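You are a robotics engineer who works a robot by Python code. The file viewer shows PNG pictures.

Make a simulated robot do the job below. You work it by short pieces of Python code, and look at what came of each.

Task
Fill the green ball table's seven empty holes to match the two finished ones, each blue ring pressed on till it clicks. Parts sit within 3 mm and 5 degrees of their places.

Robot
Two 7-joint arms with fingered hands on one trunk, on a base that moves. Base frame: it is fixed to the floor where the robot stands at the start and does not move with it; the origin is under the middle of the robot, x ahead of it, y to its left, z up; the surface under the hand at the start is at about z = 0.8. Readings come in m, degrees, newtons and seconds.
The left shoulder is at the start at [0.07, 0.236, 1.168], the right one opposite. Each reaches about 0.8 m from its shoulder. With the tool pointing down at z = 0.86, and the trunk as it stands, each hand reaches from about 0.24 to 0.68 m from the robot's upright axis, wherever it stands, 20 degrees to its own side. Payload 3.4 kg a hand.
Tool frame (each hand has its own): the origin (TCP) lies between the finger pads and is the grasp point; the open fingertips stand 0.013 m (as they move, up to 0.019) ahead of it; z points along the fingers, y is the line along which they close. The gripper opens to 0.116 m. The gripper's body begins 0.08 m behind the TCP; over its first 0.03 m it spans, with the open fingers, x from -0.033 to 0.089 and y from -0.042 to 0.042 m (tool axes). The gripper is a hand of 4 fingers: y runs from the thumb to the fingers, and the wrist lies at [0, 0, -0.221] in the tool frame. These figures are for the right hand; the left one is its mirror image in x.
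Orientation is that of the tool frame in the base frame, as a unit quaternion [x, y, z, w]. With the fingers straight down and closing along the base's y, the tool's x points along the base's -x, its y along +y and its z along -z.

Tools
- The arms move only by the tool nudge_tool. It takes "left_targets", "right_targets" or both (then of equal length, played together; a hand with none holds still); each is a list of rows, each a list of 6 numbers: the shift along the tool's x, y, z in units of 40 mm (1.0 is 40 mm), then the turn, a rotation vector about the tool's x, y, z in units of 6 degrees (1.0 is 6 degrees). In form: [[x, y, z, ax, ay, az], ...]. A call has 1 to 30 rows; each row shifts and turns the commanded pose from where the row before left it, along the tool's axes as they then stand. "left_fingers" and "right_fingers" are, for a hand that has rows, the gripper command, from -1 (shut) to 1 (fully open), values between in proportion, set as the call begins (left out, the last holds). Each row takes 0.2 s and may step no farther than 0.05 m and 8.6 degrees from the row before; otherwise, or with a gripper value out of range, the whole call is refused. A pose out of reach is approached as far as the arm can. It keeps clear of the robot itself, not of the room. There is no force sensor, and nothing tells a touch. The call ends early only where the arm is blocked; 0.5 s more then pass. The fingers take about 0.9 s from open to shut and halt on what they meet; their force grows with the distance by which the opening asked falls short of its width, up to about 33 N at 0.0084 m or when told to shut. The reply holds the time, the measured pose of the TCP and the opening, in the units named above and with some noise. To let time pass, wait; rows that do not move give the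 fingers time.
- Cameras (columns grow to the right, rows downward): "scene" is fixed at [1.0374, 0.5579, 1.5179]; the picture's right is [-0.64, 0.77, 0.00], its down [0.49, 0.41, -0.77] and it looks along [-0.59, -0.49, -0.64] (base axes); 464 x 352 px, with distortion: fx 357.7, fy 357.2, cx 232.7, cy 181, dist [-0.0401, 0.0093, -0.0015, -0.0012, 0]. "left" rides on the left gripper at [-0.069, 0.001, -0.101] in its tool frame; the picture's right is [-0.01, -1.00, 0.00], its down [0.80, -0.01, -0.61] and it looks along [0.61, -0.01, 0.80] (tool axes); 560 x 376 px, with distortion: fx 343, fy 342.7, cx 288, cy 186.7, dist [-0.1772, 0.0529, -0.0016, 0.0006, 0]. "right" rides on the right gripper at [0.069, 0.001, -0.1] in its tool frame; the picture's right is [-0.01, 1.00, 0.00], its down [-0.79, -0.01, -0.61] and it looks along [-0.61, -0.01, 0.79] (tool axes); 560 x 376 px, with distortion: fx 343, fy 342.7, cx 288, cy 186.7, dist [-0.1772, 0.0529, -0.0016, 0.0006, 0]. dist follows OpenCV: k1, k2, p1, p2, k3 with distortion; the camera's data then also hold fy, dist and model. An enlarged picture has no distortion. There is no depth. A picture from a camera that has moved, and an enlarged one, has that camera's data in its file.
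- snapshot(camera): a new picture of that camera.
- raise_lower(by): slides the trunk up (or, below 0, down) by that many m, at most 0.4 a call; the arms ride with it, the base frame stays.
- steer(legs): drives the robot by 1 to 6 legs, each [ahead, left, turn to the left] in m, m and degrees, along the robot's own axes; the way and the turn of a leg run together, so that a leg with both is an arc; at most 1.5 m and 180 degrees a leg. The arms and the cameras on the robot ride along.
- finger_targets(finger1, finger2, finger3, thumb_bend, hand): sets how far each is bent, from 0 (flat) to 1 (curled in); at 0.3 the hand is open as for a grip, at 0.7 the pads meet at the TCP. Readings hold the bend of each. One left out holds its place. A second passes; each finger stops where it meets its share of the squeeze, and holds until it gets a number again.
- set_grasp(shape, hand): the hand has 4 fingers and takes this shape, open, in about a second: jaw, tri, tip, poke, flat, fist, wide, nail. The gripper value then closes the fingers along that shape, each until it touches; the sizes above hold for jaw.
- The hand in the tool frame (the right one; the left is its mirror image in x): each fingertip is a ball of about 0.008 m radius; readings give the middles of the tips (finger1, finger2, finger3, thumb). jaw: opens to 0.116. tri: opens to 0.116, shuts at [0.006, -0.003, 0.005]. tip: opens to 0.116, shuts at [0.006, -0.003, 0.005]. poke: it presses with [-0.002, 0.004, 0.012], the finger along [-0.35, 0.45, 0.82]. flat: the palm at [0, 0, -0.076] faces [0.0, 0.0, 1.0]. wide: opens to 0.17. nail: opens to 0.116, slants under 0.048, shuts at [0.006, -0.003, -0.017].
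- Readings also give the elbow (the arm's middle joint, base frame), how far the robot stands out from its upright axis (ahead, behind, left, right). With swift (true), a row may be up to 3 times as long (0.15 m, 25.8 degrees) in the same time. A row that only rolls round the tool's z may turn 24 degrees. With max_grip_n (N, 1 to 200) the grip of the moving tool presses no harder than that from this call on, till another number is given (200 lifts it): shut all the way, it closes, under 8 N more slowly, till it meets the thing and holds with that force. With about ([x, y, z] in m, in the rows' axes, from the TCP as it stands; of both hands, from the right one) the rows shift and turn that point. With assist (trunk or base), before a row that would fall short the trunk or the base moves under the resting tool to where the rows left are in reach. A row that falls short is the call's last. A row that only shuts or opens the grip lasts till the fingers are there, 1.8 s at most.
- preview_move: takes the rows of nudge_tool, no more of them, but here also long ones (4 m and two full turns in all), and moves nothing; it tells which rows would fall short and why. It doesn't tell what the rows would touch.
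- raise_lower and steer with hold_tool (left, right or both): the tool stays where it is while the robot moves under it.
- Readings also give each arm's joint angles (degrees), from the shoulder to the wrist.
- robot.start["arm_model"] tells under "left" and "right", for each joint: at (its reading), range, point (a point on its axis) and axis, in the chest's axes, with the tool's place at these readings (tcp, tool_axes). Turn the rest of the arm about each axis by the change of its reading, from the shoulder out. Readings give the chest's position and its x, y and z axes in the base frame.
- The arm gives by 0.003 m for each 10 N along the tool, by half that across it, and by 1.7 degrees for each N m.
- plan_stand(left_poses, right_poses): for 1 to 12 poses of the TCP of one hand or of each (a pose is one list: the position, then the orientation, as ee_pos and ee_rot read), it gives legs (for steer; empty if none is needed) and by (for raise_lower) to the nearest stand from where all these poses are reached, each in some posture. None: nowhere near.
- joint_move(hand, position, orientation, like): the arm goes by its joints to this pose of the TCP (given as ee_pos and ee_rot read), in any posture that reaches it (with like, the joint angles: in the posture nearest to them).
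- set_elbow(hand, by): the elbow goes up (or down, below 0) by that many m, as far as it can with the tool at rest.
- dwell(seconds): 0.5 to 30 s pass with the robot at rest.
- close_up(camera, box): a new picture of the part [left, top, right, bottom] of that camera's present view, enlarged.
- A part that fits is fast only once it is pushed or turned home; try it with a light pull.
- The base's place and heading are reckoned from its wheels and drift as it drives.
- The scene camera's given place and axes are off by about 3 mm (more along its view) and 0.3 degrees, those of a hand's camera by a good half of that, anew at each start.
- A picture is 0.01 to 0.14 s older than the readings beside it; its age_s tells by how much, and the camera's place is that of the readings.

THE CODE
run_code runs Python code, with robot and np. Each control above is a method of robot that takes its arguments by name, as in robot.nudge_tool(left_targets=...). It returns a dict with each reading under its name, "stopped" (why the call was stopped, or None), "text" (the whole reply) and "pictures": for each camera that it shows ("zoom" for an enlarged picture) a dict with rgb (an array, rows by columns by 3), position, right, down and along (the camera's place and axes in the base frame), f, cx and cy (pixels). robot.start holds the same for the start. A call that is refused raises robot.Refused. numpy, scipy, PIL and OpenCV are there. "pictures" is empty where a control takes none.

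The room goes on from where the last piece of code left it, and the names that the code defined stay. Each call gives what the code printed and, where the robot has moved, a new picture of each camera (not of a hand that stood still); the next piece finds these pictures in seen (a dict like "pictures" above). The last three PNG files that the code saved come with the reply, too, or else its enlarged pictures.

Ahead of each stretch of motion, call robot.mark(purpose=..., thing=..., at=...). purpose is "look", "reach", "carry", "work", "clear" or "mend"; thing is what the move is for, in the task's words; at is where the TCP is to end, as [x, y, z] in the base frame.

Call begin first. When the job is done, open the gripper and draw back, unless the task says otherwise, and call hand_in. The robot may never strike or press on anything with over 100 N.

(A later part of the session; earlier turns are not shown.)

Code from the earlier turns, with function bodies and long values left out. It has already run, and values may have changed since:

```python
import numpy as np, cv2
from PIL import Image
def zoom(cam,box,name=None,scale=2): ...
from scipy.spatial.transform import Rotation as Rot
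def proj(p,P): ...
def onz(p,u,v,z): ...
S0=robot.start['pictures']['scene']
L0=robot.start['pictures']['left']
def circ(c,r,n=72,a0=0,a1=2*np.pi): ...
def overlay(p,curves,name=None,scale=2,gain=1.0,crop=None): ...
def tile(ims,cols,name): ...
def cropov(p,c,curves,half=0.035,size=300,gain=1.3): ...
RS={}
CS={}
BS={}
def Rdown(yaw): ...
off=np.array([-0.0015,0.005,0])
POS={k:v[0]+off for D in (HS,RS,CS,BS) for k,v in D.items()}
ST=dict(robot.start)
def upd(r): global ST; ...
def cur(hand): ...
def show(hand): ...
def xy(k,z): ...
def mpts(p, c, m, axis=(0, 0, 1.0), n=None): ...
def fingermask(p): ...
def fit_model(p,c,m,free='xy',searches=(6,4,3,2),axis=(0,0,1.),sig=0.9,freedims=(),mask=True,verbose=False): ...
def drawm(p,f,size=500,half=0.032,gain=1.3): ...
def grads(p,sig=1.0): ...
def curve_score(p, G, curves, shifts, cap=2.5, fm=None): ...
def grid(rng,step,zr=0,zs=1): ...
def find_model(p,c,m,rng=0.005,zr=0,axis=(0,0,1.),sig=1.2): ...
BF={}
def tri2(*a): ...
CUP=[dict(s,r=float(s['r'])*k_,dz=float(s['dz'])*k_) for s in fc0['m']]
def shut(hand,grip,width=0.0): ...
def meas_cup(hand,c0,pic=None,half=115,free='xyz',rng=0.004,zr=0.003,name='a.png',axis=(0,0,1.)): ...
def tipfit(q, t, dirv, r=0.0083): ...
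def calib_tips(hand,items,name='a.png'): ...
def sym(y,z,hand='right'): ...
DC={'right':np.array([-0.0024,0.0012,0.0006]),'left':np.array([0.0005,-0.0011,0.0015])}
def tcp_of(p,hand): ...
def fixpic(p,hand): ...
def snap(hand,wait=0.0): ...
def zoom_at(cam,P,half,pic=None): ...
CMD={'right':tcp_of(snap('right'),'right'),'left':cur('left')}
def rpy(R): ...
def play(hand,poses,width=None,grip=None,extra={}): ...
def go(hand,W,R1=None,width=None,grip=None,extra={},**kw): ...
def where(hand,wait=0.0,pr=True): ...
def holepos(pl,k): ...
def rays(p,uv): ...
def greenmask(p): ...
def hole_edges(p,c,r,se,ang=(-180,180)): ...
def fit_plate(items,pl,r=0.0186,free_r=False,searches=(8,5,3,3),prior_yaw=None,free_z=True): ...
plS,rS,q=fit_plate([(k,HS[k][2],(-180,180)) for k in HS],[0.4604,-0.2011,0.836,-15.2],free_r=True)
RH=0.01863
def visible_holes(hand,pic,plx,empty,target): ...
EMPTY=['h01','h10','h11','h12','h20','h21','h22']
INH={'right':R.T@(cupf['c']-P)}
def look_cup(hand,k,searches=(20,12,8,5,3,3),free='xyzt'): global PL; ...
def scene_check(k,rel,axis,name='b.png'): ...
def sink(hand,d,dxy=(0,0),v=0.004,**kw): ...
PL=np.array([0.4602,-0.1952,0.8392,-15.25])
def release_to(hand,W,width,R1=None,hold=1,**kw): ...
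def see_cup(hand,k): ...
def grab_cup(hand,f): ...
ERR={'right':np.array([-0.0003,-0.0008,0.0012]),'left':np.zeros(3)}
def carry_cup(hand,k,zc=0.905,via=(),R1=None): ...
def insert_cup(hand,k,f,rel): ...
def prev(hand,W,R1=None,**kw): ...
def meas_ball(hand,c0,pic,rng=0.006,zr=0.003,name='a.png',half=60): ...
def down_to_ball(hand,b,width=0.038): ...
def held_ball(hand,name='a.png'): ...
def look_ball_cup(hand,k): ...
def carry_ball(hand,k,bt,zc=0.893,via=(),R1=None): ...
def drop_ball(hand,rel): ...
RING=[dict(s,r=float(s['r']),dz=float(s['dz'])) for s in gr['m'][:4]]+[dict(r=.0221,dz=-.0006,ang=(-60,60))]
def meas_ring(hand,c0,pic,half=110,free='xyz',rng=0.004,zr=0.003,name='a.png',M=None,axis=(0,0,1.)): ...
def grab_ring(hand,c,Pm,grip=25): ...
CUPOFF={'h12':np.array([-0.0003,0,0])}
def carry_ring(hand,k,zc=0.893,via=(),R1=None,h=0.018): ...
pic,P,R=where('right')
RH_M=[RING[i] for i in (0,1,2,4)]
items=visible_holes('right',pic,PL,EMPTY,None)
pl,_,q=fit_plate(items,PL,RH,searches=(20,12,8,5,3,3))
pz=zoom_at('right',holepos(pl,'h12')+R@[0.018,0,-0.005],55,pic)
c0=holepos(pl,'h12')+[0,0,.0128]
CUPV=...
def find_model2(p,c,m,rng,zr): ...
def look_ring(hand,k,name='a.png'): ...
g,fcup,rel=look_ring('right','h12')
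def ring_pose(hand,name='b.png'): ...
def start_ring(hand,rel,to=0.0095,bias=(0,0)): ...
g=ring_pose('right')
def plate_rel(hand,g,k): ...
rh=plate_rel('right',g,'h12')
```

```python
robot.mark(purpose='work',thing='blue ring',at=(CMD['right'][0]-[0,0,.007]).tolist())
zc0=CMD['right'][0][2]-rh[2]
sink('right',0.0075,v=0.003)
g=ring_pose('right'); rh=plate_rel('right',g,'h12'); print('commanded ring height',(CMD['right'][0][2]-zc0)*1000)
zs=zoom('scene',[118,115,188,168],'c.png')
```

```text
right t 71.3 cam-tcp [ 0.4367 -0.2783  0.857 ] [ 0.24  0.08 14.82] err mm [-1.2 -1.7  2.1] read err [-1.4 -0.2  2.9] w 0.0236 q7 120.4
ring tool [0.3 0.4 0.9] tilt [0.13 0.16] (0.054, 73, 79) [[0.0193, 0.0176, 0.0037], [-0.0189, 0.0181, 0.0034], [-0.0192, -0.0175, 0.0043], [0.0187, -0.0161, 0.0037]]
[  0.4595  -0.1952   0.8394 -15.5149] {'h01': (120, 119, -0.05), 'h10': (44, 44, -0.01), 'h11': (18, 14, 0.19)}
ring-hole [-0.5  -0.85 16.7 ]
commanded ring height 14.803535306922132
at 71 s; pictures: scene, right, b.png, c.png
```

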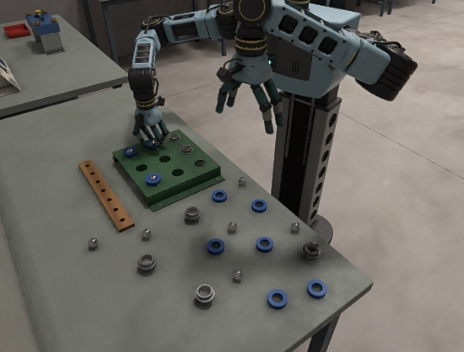

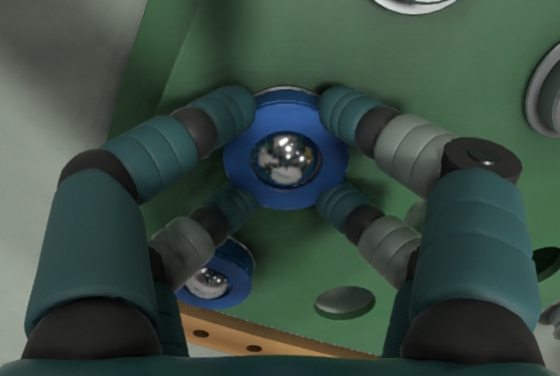

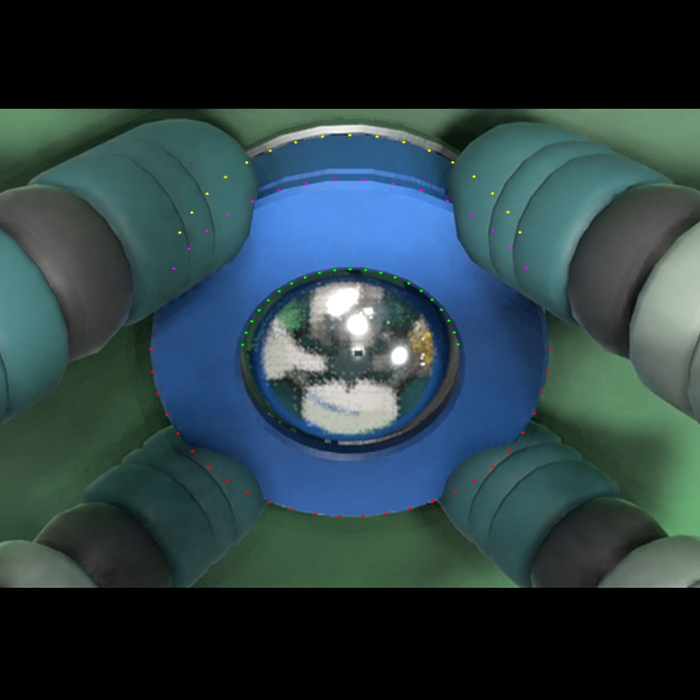

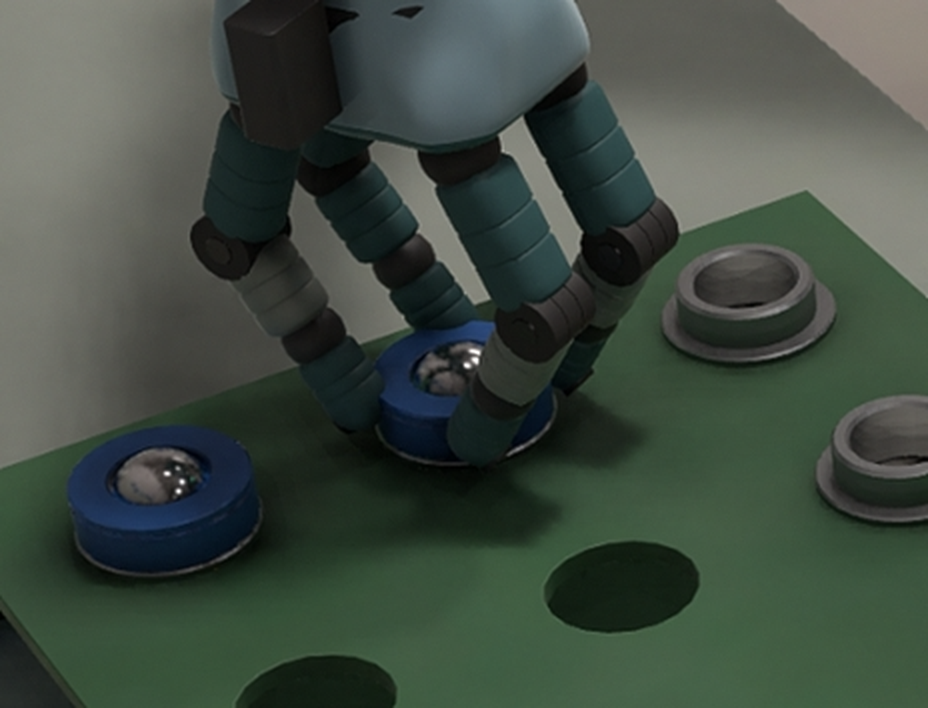

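```python
sink('right',0.006,v=0.003)
g=ring_pose('right'); rh=plate_rel('right',g,'h12'); print('commanded ring height',(CMD['right'][0][2]-zc0)*1000)
zs=zoom('scene',[118,115,188,168],'c.png')
```

```text
right t 72.8 cam-tcp [ 0.4364 -0.2767  0.8564] [ 0.1  -0.03 14.88] err mm [-1.4 -0.   7.6] read err [-1.8 -0.6  7.6] w 0.0244 q7 120.4
ring tool [0.4 0.1 0.1] tilt [0.27 0.16] (0.053, 78, 82) [[0.0185, 0.0178, 0.0028], [-0.0189, 0.0181, 0.0034], [-0.0192, -0.0175, 0.0043], [0.0187, -0.0161, 0.0037]]
[  0.4592  -0.1939   0.8395 -15.3946] {'h01': (120, 118, -0.05), 'h10': (42, 42, 0.0), 'h11': (17, 16, 0.12)}
ring-hole [-0.57 -0.87 16.88]
commanded ring height 8.803535306922129
at 73 s; pictures: scene, b.png, c.png
```

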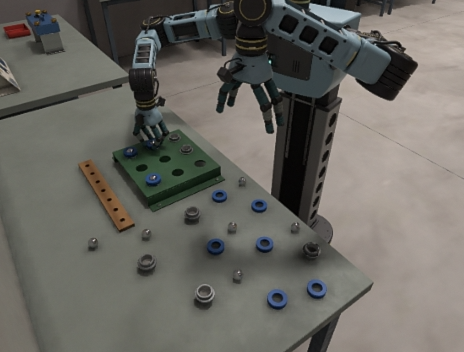

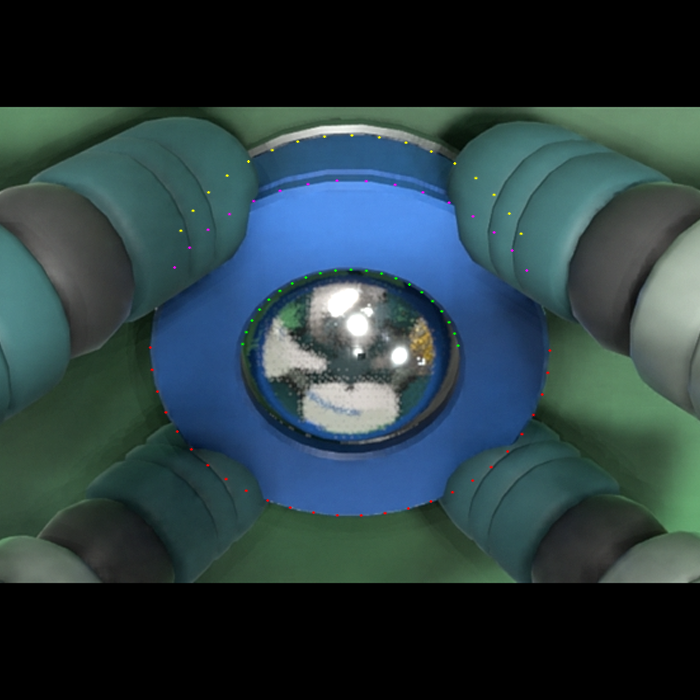

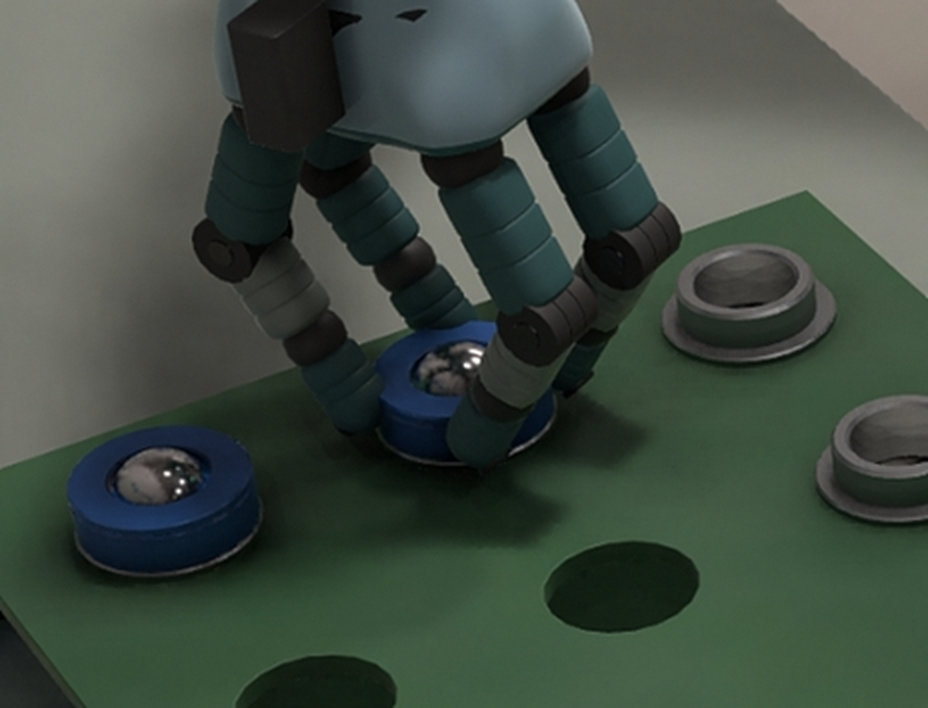

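```python
sink('right',-0.012,v=0.005)
g=ring_pose('right'); rh=plate_rel('right',g,'h12'); print('commanded ring height',(CMD['right'][0][2]-zc0)*1000)
zs=zoom('scene',[118,115,188,168],'c.png')
```

```text
right t 74.3 cam-tcp [ 0.4375 -0.2784  0.8604] [ 0.26  0.11 14.94] err mm [-0.3 -1.7 -0.5] read err [-1.  -1.7 -0.8] w 0.0242 q7 120.5
ring tool [0.4 0.1 1.4] tilt [ 0.2  -0.38] (0.049, 100, 100) [[0.0185, 0.0178, 0.0028], [-0.0189, 0.0181, 0.0034], [-0.0192, -0.0175, 0.0043], [0.0187, -0.0161, 0.0037]]
[  0.4595  -0.1954   0.8399 -15.3348] {'h01': (120, 120, -0.03), 'h10': (49, 49, -0.01), 'h11': (22, 19, 0.17)}
ring-hole [ 0.13 -1.01 19.09]
commanded ring height 20.80353530692214
at 74 s; pictures: scene, right, b.png, c.png
```

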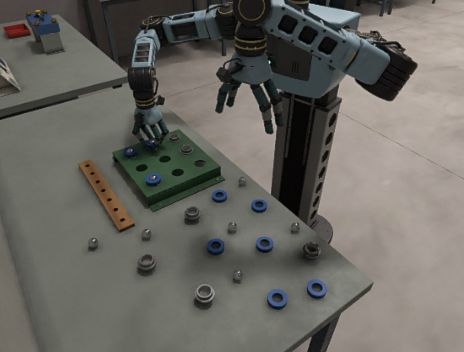

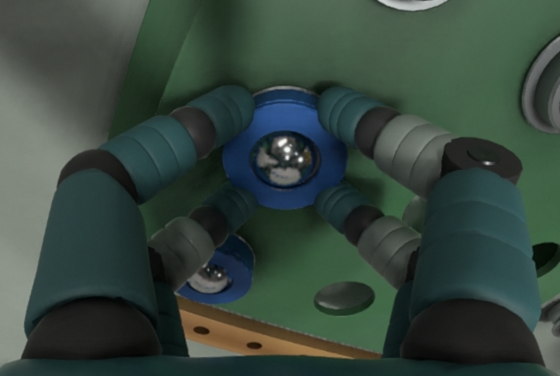

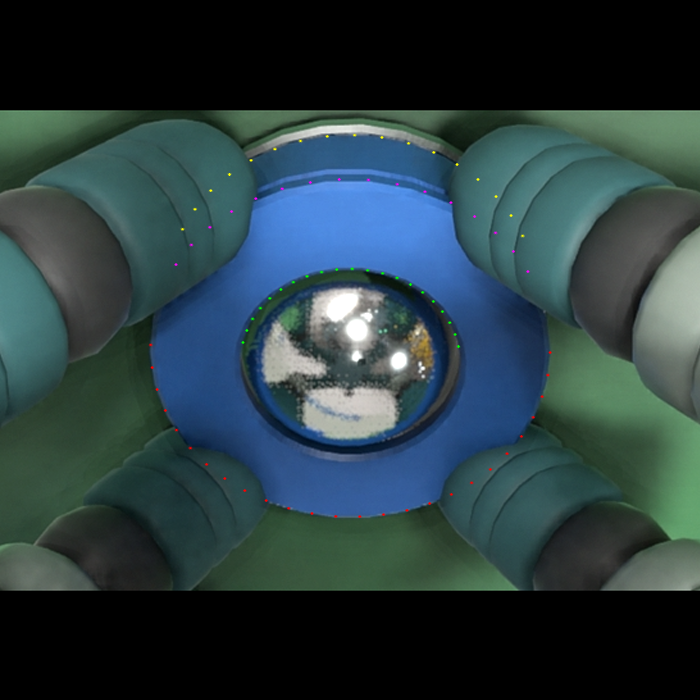

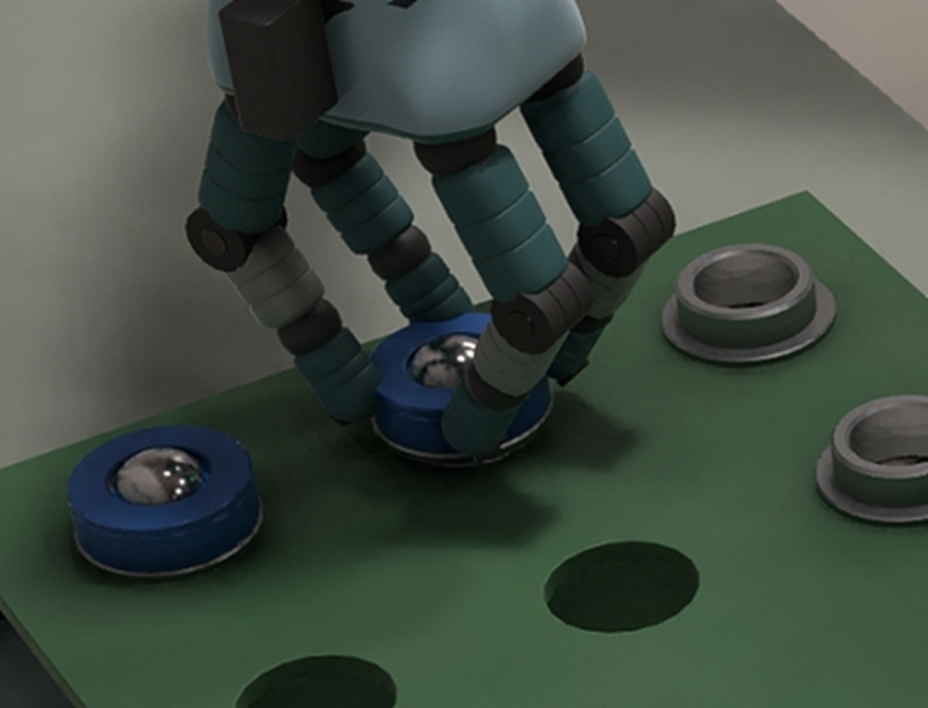

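```python
sink('right',0.0045,v=0.003)
robot.mark(purpose='clear',thing='blue ring',at=[0.40,-0.47,0.96])
P=CMD['right'][0]
release_to('right',[np.r_[P[:2],.92],[0.40,-0.47,0.96]],0.05,rad=0.04,vmax=0.04,acc=0.01)
def scene_units(ks,name='a.png'):
    ims=[];out={}
    for k in ks:
        c0=holepos(plS,k)+[0,0,.0168]; p=zoom_at('scene',c0-[0,0,.005],38,S0)
        M=[RING[0],RING[2],RING[4]]
        c=find_model(p,c0,M,0.003); h=fit_model(p,c,M,searches=(2,2),mask=False)
        d=(c0-p['position']); dh=d[:2]/np.linalg.norm(d[:2]); e=(h['c']-c0)[:2]
        print(k,'apparent height mm',round(16.8+1000*(e@dh)*(-d[2])/np.linalg.norm(d[:2]),2),'across',round(1000*(e@[-dh[1],dh[0]]),2),h['q'])
        ims.append(cropov(p,c0-[0,0,.005],[],.03,500,1.8))
    tile(ims,3,name)
scene_units(['fA','fB','h12'])
z=zoom('scene',[150,0,290,70],'b.png')
```

```text
fA apparent height mm 16.98 across 0.03 (0.156, 86, 127)
fB apparent height mm 16.73 across 0.05 (0.127, 94, 127)
h12 apparent height mm 17.37 across 0.43 (0.17, 101, 127)
at 80 s; pictures: scene, right, a.png, b.png
```

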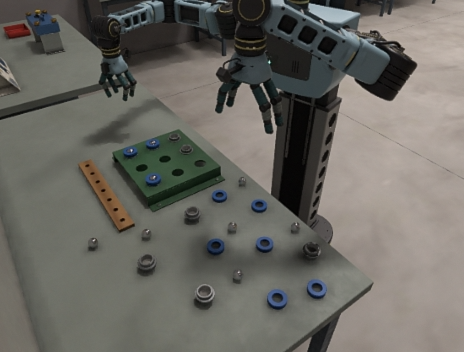

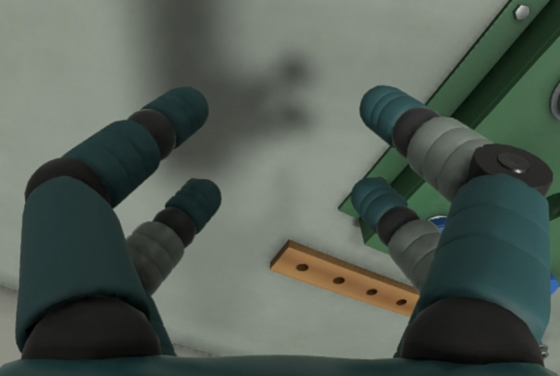

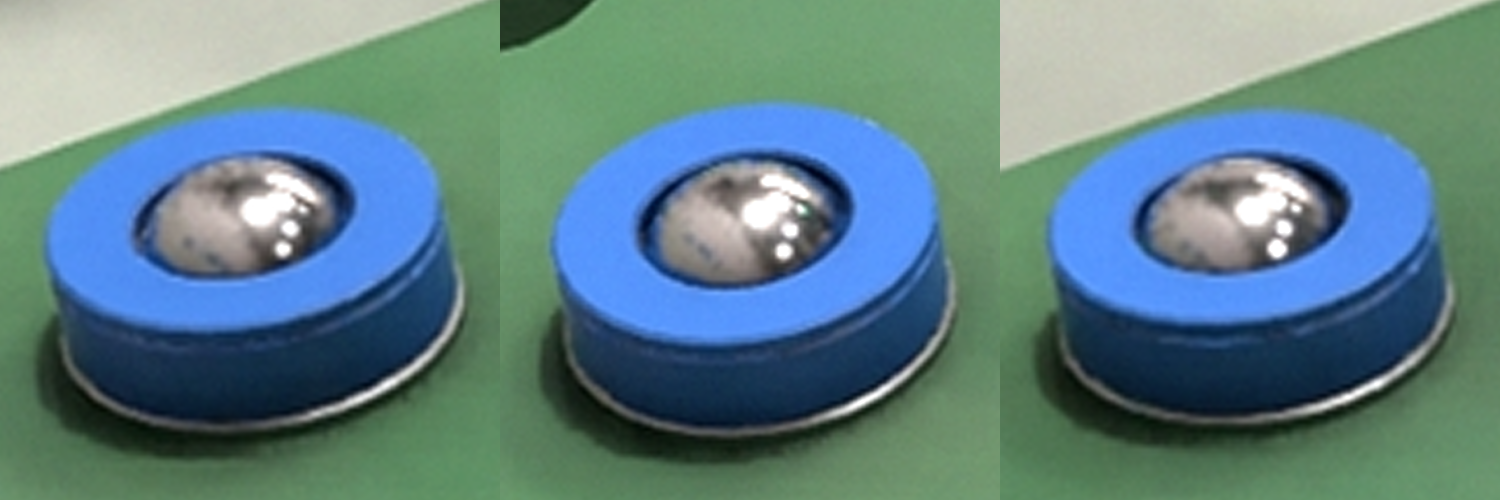

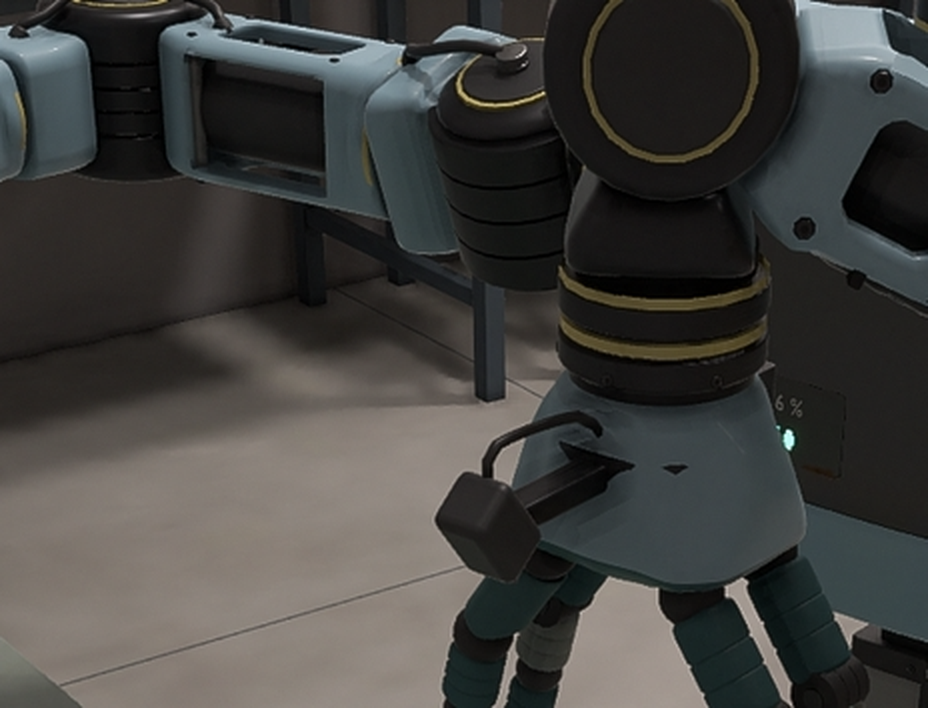

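```python
for k in BS:
    if k!='b0': POS[k]=BF[k+'S'][0]+off
# refit the remaining cups and rings in the scene view, and express everything relative to the plate
SC={}
for k in ('c3','c4','c5','c6'):
    p=zoom_at('scene',CS[k][0],38,S0); c=find_model(p,onz(p,*proj(p,CS[k][0])[0],0.8292),CUP,0.003); f=fit_model(p,c,CUP,searches=(2,2),mask=False); SC[k]=f['c']; print(k,f['c'],f['q'])
for k in ('r1','r2','r3','r4','r5','r6'): SC[k]=onz(RS[k][2],*proj(RS[k][2],RS[k][0])[0],0.8125)
for k in ('b1','b2','b3','b4','b5','b6'): SC[k]=onz(BF[k+'S'][2],*proj(BF[k+'S'][2],BF[k+'S'][0])[0],0.8132)
def relocate(PLn):
    A=Rot.from_euler('z',PLn[3]-plS[3],degrees=True).as_matrix()
    for k,c in SC.items(): POS[k]=PLn[:3]+A@(c-plS[:3])
relocate(PL)
robot.mark(purpose='reach',thing='grey cup',at=xy('c3',.834).tolist())
r=upd(robot.steer(legs=[[0.035,-0.01,-15]])); print(r['text'])
```

```text
c3 [0.568  0.0269 0.8292] (0.101, 263, 364)
c4 [0.7564 0.0586 0.8292] (0.084, 265, 366)
c5 [0.7318 0.2251 0.8292] (0.064, 283, 341)
c6 [0.4727 0.3465 0.8292] (0.108, 278, 372)
time: 81.3
left_ee_pos: [0.553, 0.0115, 1.1425]
left_ee_rot: [0.128, 0.992, 0.001, -0.002]
left_grip_width: 0.1157
left_shape: jaw
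left_bend: [0.3, 0.3, 0.3, 0.3]
left_fingertips: [[-0.0197, 0.0657, 0.0045], [0.0193, 0.0658, 0.0051], [0.0194, -0.0664, 0.0047], [-0.0192, -0.0659, 0.0053]]
left_joint angles: [102.6, 32.9, -72.5, 82.9, -81.7, 115.2, -36.5]
left_elbow: [0.4246, 0.2562, 1.2325]
right_ee_pos: [0.2985, -0.5712, 0.9589]
right_ee_rot: [-0.001, 1.0, 0.001, -0.002]
right_grip_width: 0.0504
right_shape: jaw
right_bend: [0.53, 0.53, 0.53, 0.53]
right_fingertips: [[0.0184, 0.033, 0.0049], [-0.0195, 0.0332, 0.0038], [-0.019, -0.0328, 0.0038], [0.0185, -0.0336, 0.005]]
right_joint angles: [71.5, 91.1, -69.7, 104.0, -89.1, 91.7, 88.1]
right_elbow: [-0.0061, -0.5312, 1.1756]
trunk travel left (down, up): [-0.677, 0.263]
robot x, y, heading: [0.0368, -0.0142, -14.8]
stands out: [0.591, 0.263, 0.433, 0.567]
chest position: [0.0368, -0.017, 1.1709]
chest axes: [[0.967, -0.2546, -0.0029], [0.2546, 0.967, 0.0016], [0.0024, -0.0023, 1.0]]
at 81 s; pictures: scene, right, left, 307_zoom.png, 308_zoom.png, 309_zoom.png
```

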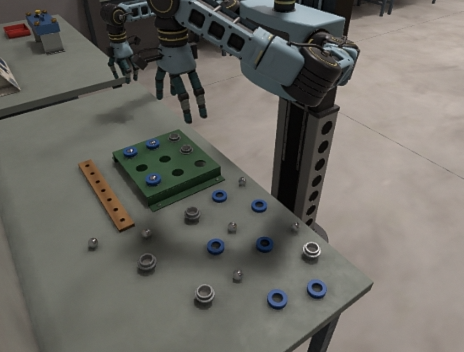

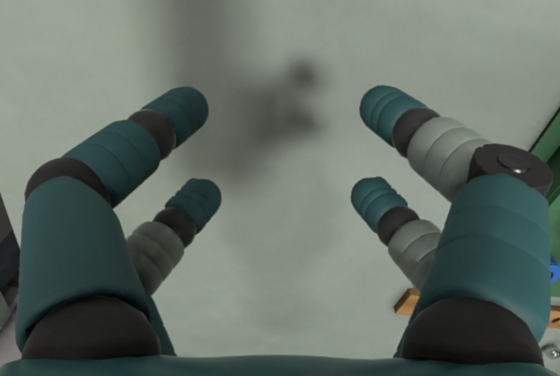

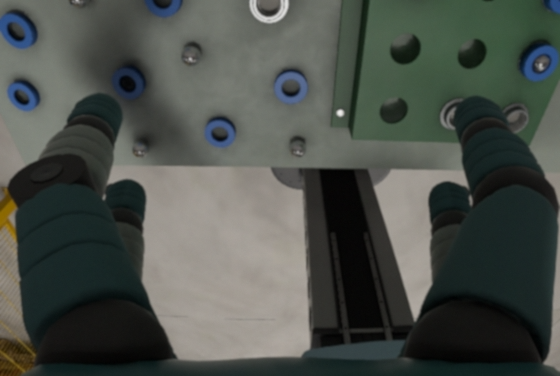

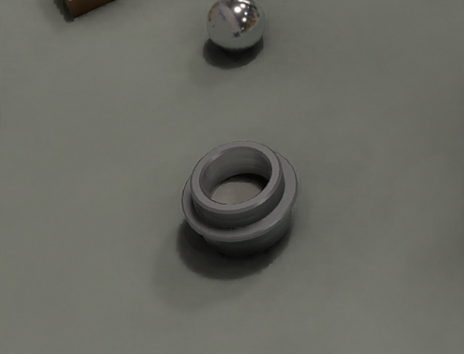

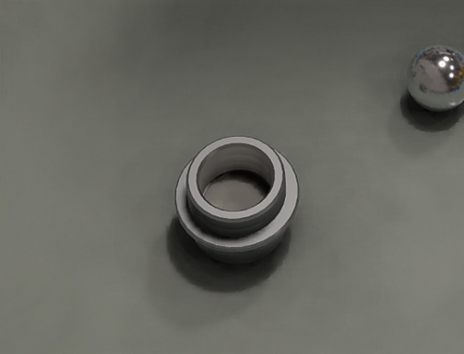

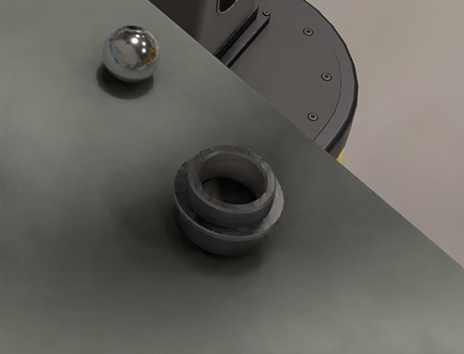

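```python
pic=snap('left'); CMD['left']=tcp_of(pic,'left'); print(CMD['left'][0],rpy(CMD['left'][1]),cur('left')[0],rpy(cur('left')[1]))
CMD['left']=((CMD['left'][0]+cur('left')[0])/2,CMD['left'][1]); CMD['right']=cur('right')
def register(hand,pic,PL0,ks,rng=0.012):
    zs=[(k,zoom_at(hand,holepos(PL0,k),47,pic),(-180,180)) for k in ks]
    d=[]
    for k,p,_ in zs:
        c=find_model(p,holepos(PL0,k),[dict(r=RH,dz=0)],rng); c=fit_model(p,c,[dict(r=RH,dz=0)],searches=(4,3))['c']; d.append(c-holepos(PL0,k)); print(k,(d[-1]*1000).round(1))
    pl=PL0.copy(); pl[:2]+=np.median(d,0)[:2]
    pl,_,q=fit_plate(zs,pl,RH,searches=(10,6,4,3)); print(pl,q); return pl
pl=register('left',pic,PL,['h10','h11','h20'])
```

```text
[0.5524 0.0109 1.1415] [ -0.     0.08 -14.8 ] [0.553  0.0115 1.1425] [  0.08   0.24 -14.7 ]
h10 [0.8 0.7 0. ]
h11 [1.2 1.1 0. ]
h20 [1.3 0.5 0. ]
[  0.4605  -0.1951   0.8371 -15.1526] {'h10': (120, 115, 0.03), 'h11': (120, 117, -0.0), 'h20': (120, 116, 0.08)}
at 81 s; pictures: 313_zoom.png, 314_zoom.png, 315_zoom.png
```

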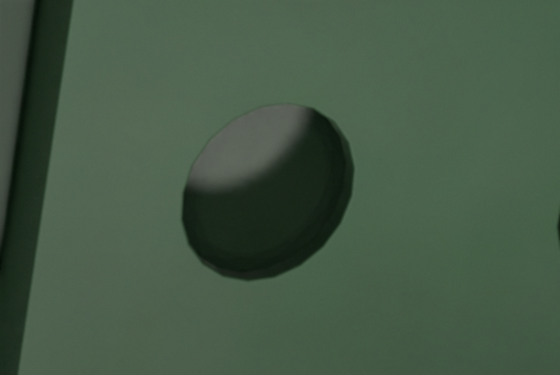

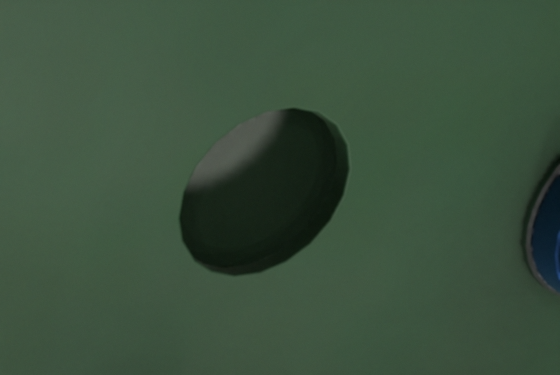

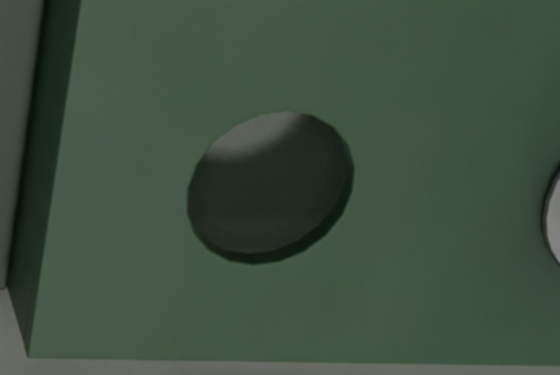

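```python
PL=np.array([0.4607,-0.1947,0.8385,-15.2]); relocate(PL)
YL=-15
print(prev('left',[xy('c3',.834),xy('c3',.9),xy('h11',.9),xy('h11',.855),xy('h11',.9),xy('c6',.89),xy('c6',.834),xy('c6',.9),xy('h20',.9),xy('h20',.855)],Rdown(YL),rad=0.003))
go('left',[xy('c3',.93),xy('c3',.868)],Rdown(YL),width=0.04,vmax=0.04,acc=0.009)
fc=see_cup('left','c3'); show('left'); L1p=snap('left'); L1st=ST
```

```text
every row is in reach
left t 84.9 cam-tcp [0.5646 0.0332 0.8672] [ -0.07   0.14 -14.72] err mm [-1.8  2.4 -0.8] read err [-2.8  3.2  0.8] w 0.0389 q7 -38.6
c3 [0.565  0.0319 0.8286] (0.064, 332, 368) vs guess [-1.4  1.1 -1.4]
left t 84.9 P [0.5636 0.034  0.8688] rpy [  0.11   0.01 -14.82] w 0.0389 q [84.0, 42.0, -95.8, 92.8, -95.0, 80.4, -38.6] chest [0.0362, -0.015, 1.1694]
   tips [[-0.0191, 0.0271, 0.0058], [0.0191, 0.0283, 0.0058], [0.0188, -0.0281, 0.0046], [-0.0189, -0.0279, 0.0042]] bend [0.56, 0.56, 0.56, 0.56]
at 85 s; pictures: scene, left, a.png
```

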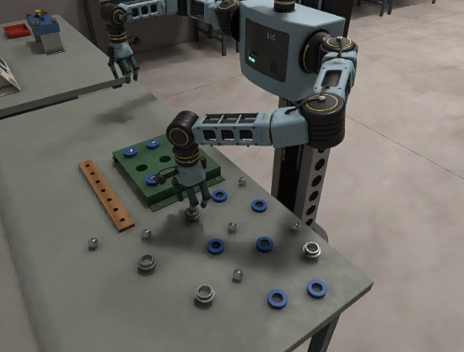

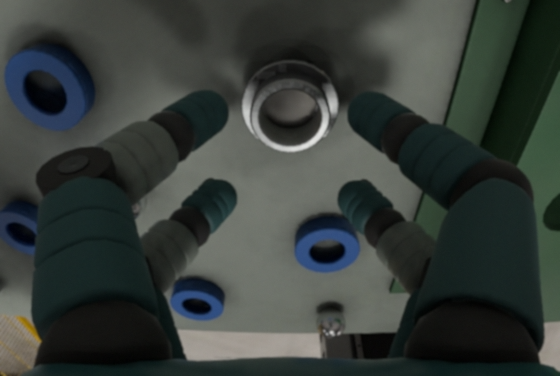

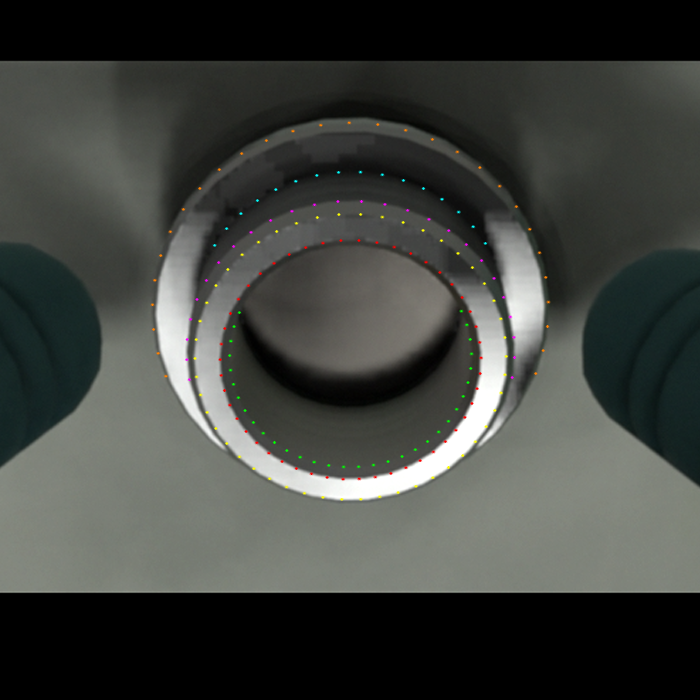

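```python
pzl=zoom('left',[150,60,430,248])
dL=calib_tips('left',[(L0,sym(.0659,.005,'left'),range(4)),(pzl,sym(.0279,.0047,'left'),range(4))],'b.png')
```

```text
[-0.019   0.0659  0.005 ] [0.65 2.5  0.  ] 0.73
[0.019  0.0659 0.005 ] [0.45 2.5  0.  ] 0.73
[ 0.019  -0.0659  0.005 ] [ 0.  -0.3  0. ] 0.74
[-0.019  -0.0659  0.005 ] [ 0.4  -0.25  0.  ] 0.41
[-0.019   0.0279  0.0047] [0.15 1.5  0.  ] 0.47
[0.019  0.0279 0.0047] [-0.9   1.55  0.  ] 0.59
[ 0.019  -0.0279  0.0047] [-1.05  0.3   0.  ] 0.59
[-0.019  -0.0279  0.0047] [0.25 0.45 0.  ] 0.45
true cam - nominal (mm, tool) [ 1.0015 -1.0079  1.9338] res [0.66 0.3  0.52 0.45 0.22 1.17 1.33 0.3 ]
at 85 s; pictures: b.png
```

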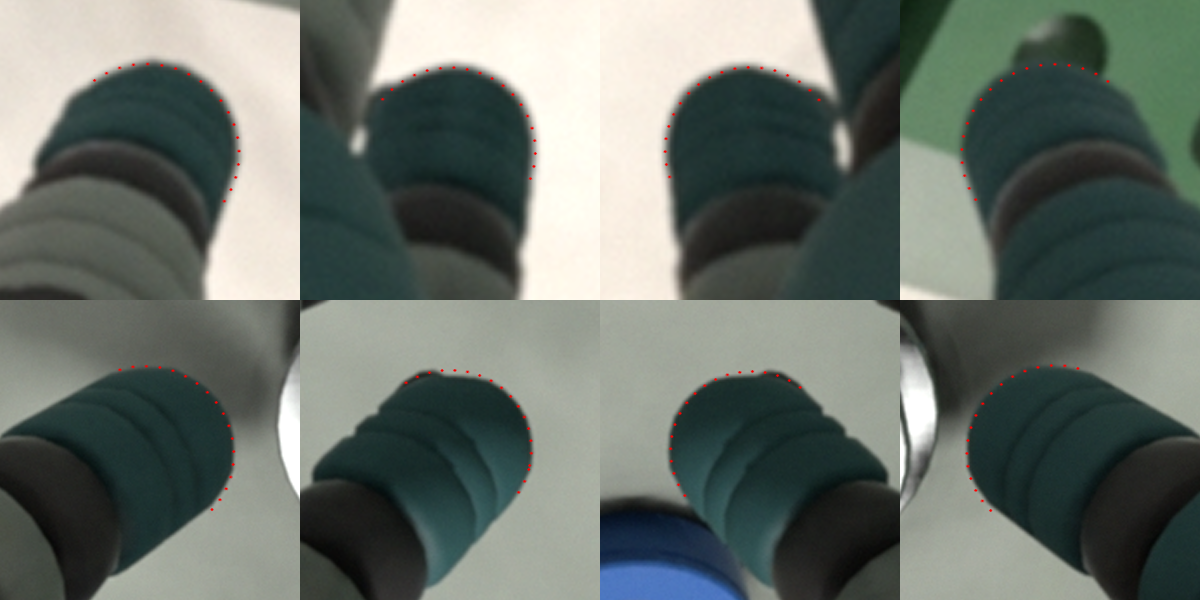

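```python
DC['left']=np.array([0.0008,-0.00105,0.0017])
fc=see_cup('left','c3')
ERR['left']=np.array([-0.002,0.0025,0.0])
def grab_cup(hand,f):
    d=f['c']+[0,0,0.0031]-f['P']; P=CMD[hand][0]; T=P+d
    go(hand,[np.r_[T[:2],T[2]+0.012],T],width=0.034,acc=0.007,rad=0.01)
    shut(hand,13)
    pic,P,R=where(hand)
    g=meas_cup(hand,P+R@[0,0,.0031],pic,free='xyzt',name='b.png'); INH[hand]=R.T@(g['c']-P)
    print('held: tool',(INH[hand]*1000).round(1),'tilt',np.degrees(g['axis'][:2]).round(2),g['q'],ST[hand+'_fingertips'])
    return np.linalg.norm(g['axis'][:2])<0.035 and g['q'][1]>170 and 0.012<ST[hand+'_grip_width']<0.023
def look_cup(hand,k,searches=(20,12,8,5,3,3),free='xyzt'):
    pic,P,R=where(hand)
    f=meas_cup(hand,P+R@INH[hand],pic,free=free,name=None,rng=0.003,zr=0.002); INH[hand]=R.T@(f['c']-P)
    items=visible_holes(hand,pic,PL,EMPTY,k)
    pl,_,q=fit_plate(items,PL,RH,searches=searches,prior_yaw=PL[3],free_z=len(items)>1)
    rel=f['c']-holepos(pl,k)
    print('cup tool',(INH[hand]*1000).round(1),'tilt',np.degrees(f['axis'][:2]).round(2),f['q']);print('plate',pl,q);print('rel mm',(rel*1000).round(2))
    tile([drawm(f['p'],f,400,0.04)]+[cropov(p,holepos(pl,kk),[circ(holepos(pl,kk),RH,40)],0.03,400,1.8) for kk,p,a in items],4,'a.png')
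    return f,pl,rel
ok=grab_cup('left',fc)
if ok: f,pl,rel=carry_cup('left','h11',zc=0.907); scene_check('h11',rel,f['axis'],'c.png')
```

```text
left t 84.9 cam-tcp [0.5646 0.0332 0.8672] [ -0.07   0.14 -14.72] err mm [-1.8  2.4 -0.8] read err [-2.8  3.2  0.8] w 0.0389 q7 -38.6
c3 [0.5647 0.0321 0.8284] (0.068, 338, 368) vs guess [-1.7  1.2 -1.6]
left t 87.8 cam-tcp [0.5629 0.0317 0.8341] [ -0.18   0.13 -14.65] err mm [-3.6  2.   1.7] read err [-3.7  3.1  0.8] w 0.0166 q7 -38.8
held: tool [-1.4 -0.1  4. ] tilt [0.09 0.06] (0.046, 304, 322) [[-0.0184, 0.0173, 0.0048], [0.0191, 0.0147, 0.0051], [0.0187, -0.0144, 0.0051], [-0.0196, -0.0181, 0.0061]]
left t 91.2 cam-tcp [ 0.4611 -0.1939  0.8786] [ -0.07   0.11 -14.7 ] err mm [-0.4  2.8  0.2] read err [-0.   2.7  0.8] w 0.0177 q7 -16.8
cup tool [-2.2 -0.   3.9] tilt [0.58 0.38] (0.059, 301, 312)
plate [  0.4601  -0.1942   0.838  -15.0585] {'h10': (80, 79, 0.0), 'h11': (33, 29, 0.01), 'h20': (12, 12, 0.03)}
rel mm [ 3.07 -0.3  36.68]
at 91 s; pictures: scene, left, b.png, a.png, c.png
```

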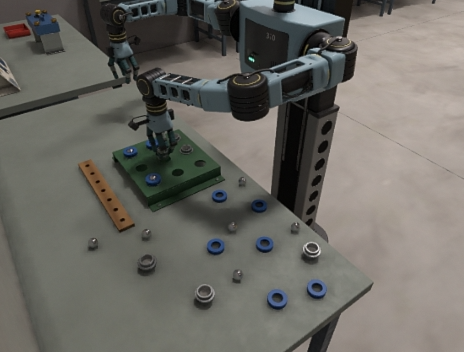

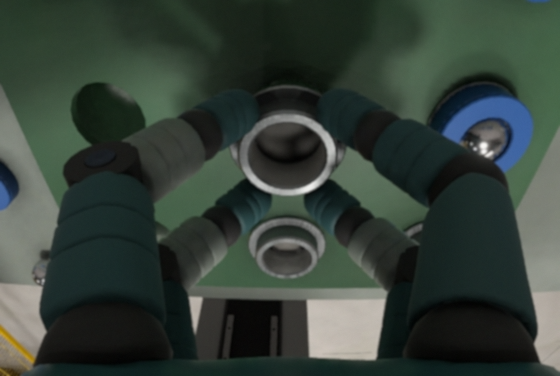

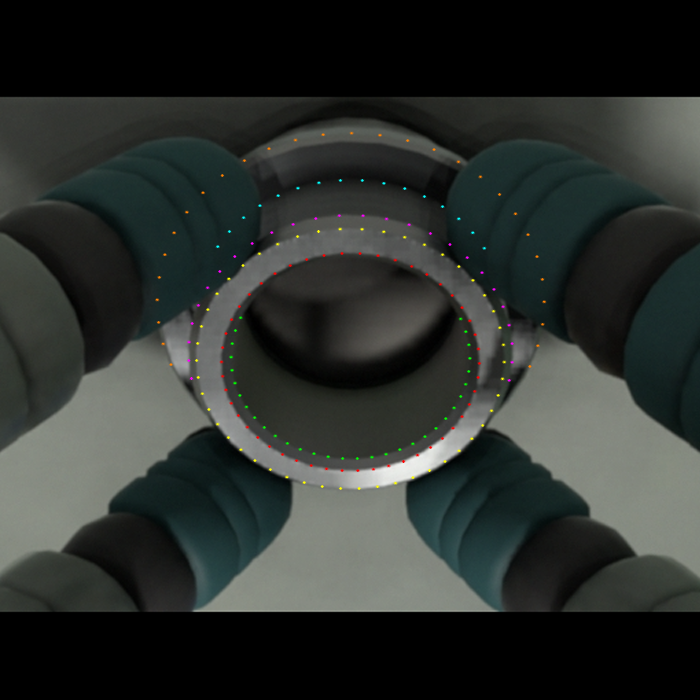

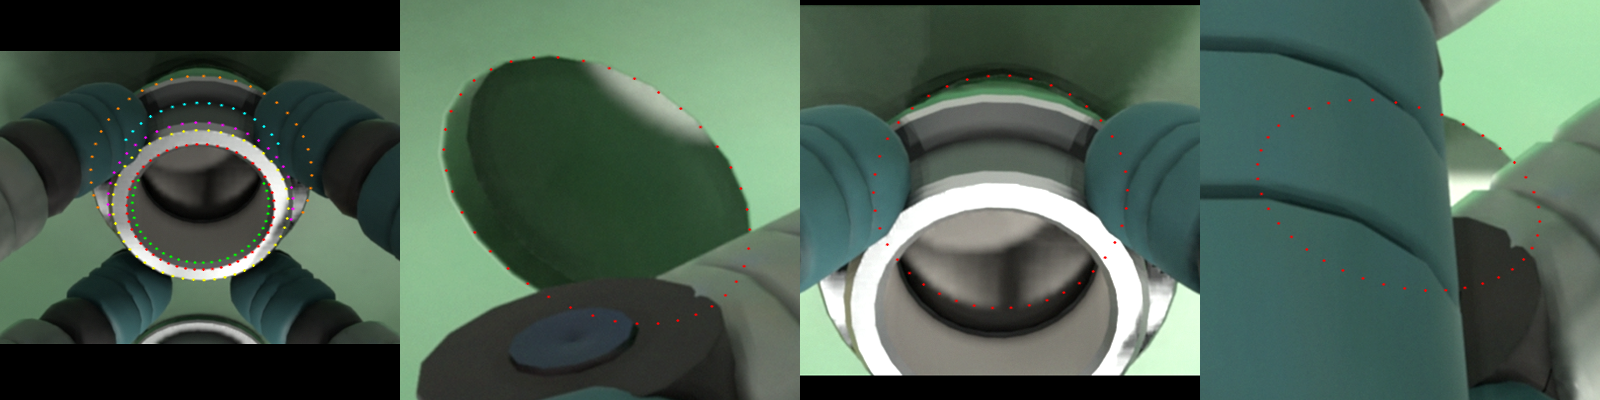

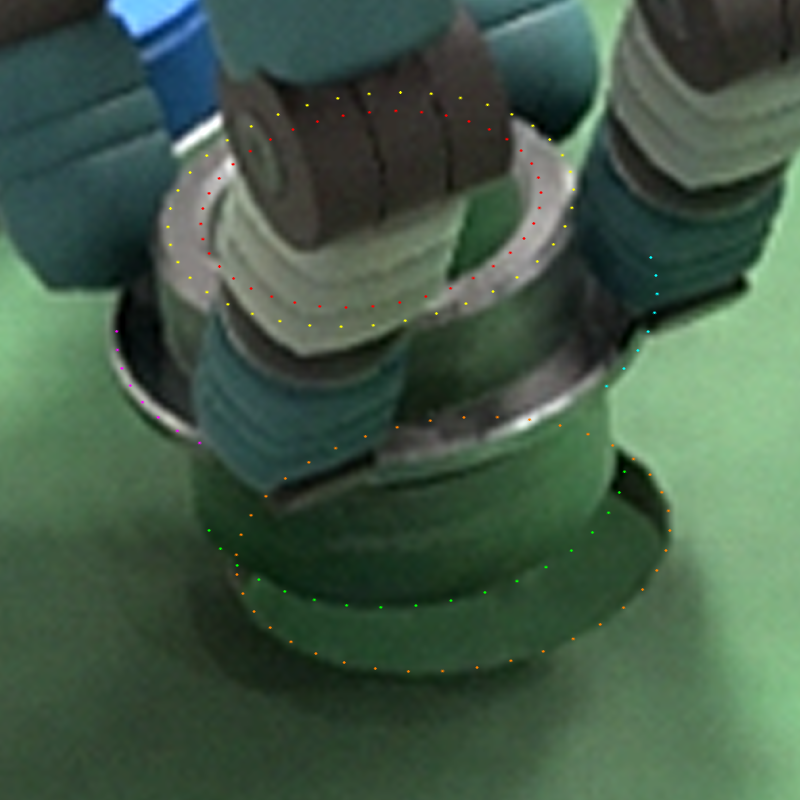

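```python
pic=snap('left'); R=CMD['left'][1]
pz=zoom_at('left',holepos(pl,'h11')+R@[-0.016,0,0],47,pic)
overlay(pz,[circ(holepos(pl,'h11'),RH,60)],'a.png',gain=3.0)
c0=holepos(pl,'h21')+[0,0,.0125]
g=meas_cup('left',c0,pic,half=60,name='b.png'); print('h21 cup vs plate',(g['c']-c0)*1000,g['q'])
cS=holepos(plS,'h11')+rel; pS=zoom_at('scene',cS-[0,0,.02],38,S0)
M=[dict(r=.0178,dz=-.0287,ang=(-80,80)),dict(CUP[5],ang=(-110,-50)),dict(CUP[5],ang=(10,80))]
h=fit_model(pS,cS,M,searches=(3,2,2),mask=False,axis=f['axis'],freedims=[(0,'r'),(0,'dz')]); print((h['c']-cS)*1000,h['m'][0],h['q'])
```

```text
h21 cup vs plate [-0.2775 -0.1847  0.2234] (0.044, 367, 381)
[-0.2009 -0.8195  0.    ] {'r': np.float64(0.01649039680496686), 'dz': np.float64(-0.030477359242075355), 'ang': (-80, 80)} (0.249, 37, 73)
at 91 s; pictures: a.png, b.png
```

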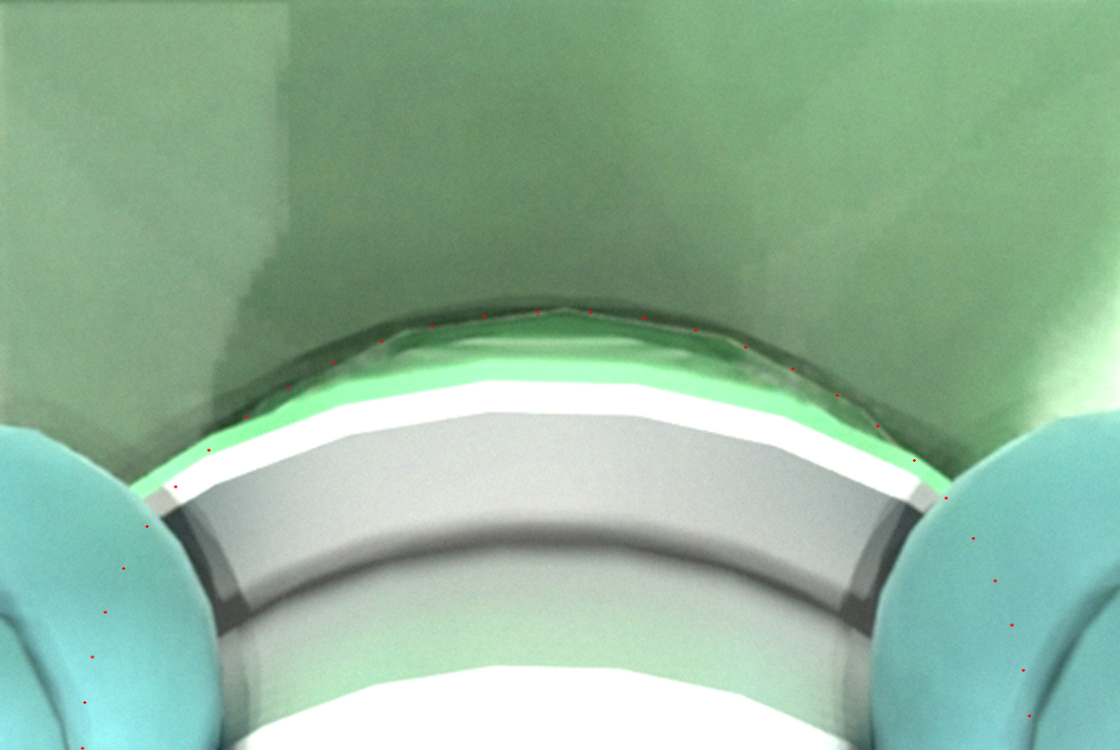

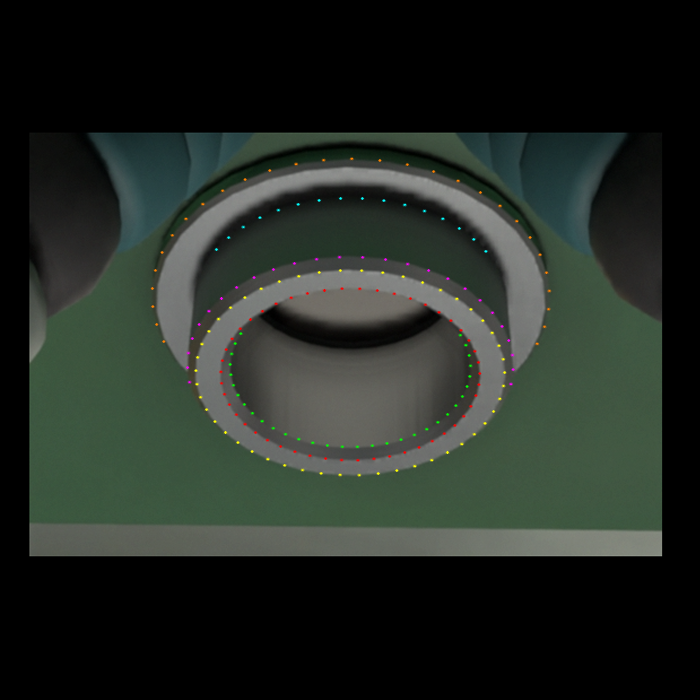

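```python
def to_mouth(hand,k,f,rel,bias=(0,0)):
    P,R=CMD[hand]; dxy=-(rel[:2]-0.02*f['axis'][:2])+np.array(bias); A=P+np.r_[dxy,-(rel[2]-0.0312)]
    play(hand,[(P+(A-P)*0.3,R),(P+(A-P)*0.75,R),(A,R)])
    return look_cup(hand,k,searches=(14,8,5,3,3))
def enter_cup(hand,k,f,rel):
    P,R=CMD[hand]; dxy=-(rel[:2]-0.025*f['axis'][:2])
    A=P+np.r_[dxy,-max(0,rel[2]-0.0303)]; B=P+np.r_[dxy,-(rel[2]-0.0245)]
    play(hand,[(A,R),(A+(B-A)*0.4,R),(B,R)])
    f2,pl,rel2=look_cup(hand,k,searches=(14,8,5,3,3))
    return f2,pl,rel2
def seat_cup(hand,k,rel2,pl):
    sink(hand,rel2[2]-0.0122,v=0.005); EMPTY.remove(k)
    pic,P,R=where(hand)
    g=meas_cup(hand,P+R@INH[hand],pic,free='xyzt',name='b.png',rng=0.003,zr=0.002)
    print('seated? tool',(R.T@(g['c']-P)*1000).round(1),'tilt',np.degrees(g['axis'][:2]).round(2),'rel',((g['c']-holepos(pl,k))*1000).round(1))
f,pl,rel=to_mouth('left','h11',f,rel)
if np.linalg.norm(rel[:2])<0.002:
    f2,pl,rel2=enter_cup('left','h11',f,rel)
    if rel2[2]<0.0265 and np.linalg.norm(f2['axis'][:2])<0.035: seat_cup('left','h11',rel2,pl)
```

```text
left t 92.1 cam-tcp [ 0.4588 -0.1951  0.8733] [ -0.12  -0.01 -14.77] err mm [0.2 1.2 0.3] read err [-1.2  2.6  2. ] w 0.0177 q7 -16.2
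cup tool [-2.2 -0.   3.9] tilt [0.47 0.5 ] (0.056, 299, 309)
plate [  0.4602  -0.1952   0.8373 -15.1302] {'h10': (81, 81, -0.01), 'h11': (33, 30, 0.01), 'h20': (10, 10, 0.01)}
rel mm [ 0.65 -0.47 32.15]
left t 93.1 cam-tcp [ 0.4564 -0.1935  0.8653] [ -0.12   0.13 -14.72] err mm [-1.7  2.1 -0.1] read err [-0.7  1.7  0.9] w 0.0177 q7 -16.1
cup tool [-2.2 -0.   3.9] tilt [0.54 0.28] (0.061, 295, 314)
plate [  0.4592  -0.1945   0.8375 -15.0949] {'h10': (80, 79, -0.01), 'h11': (30, 28, -0.0), 'h20': (5, 3, -0.02)}
rel mm [-0.64  0.39 23.87]
left t 94.2 cam-tcp [ 0.4572 -0.1935  0.8541] [ -0.12   0.07 -14.72] err mm [-0.9  2.1  0.4] read err [-1.8  2.8  2.1] w 0.0179 q7 -16.3
seated? tool [-2.3 -0.1  3.8] tilt [0.33 0.31] rel [ 0.2  0.3 12.8]
at 94 s; pictures: scene, left, a.png, b.png
```

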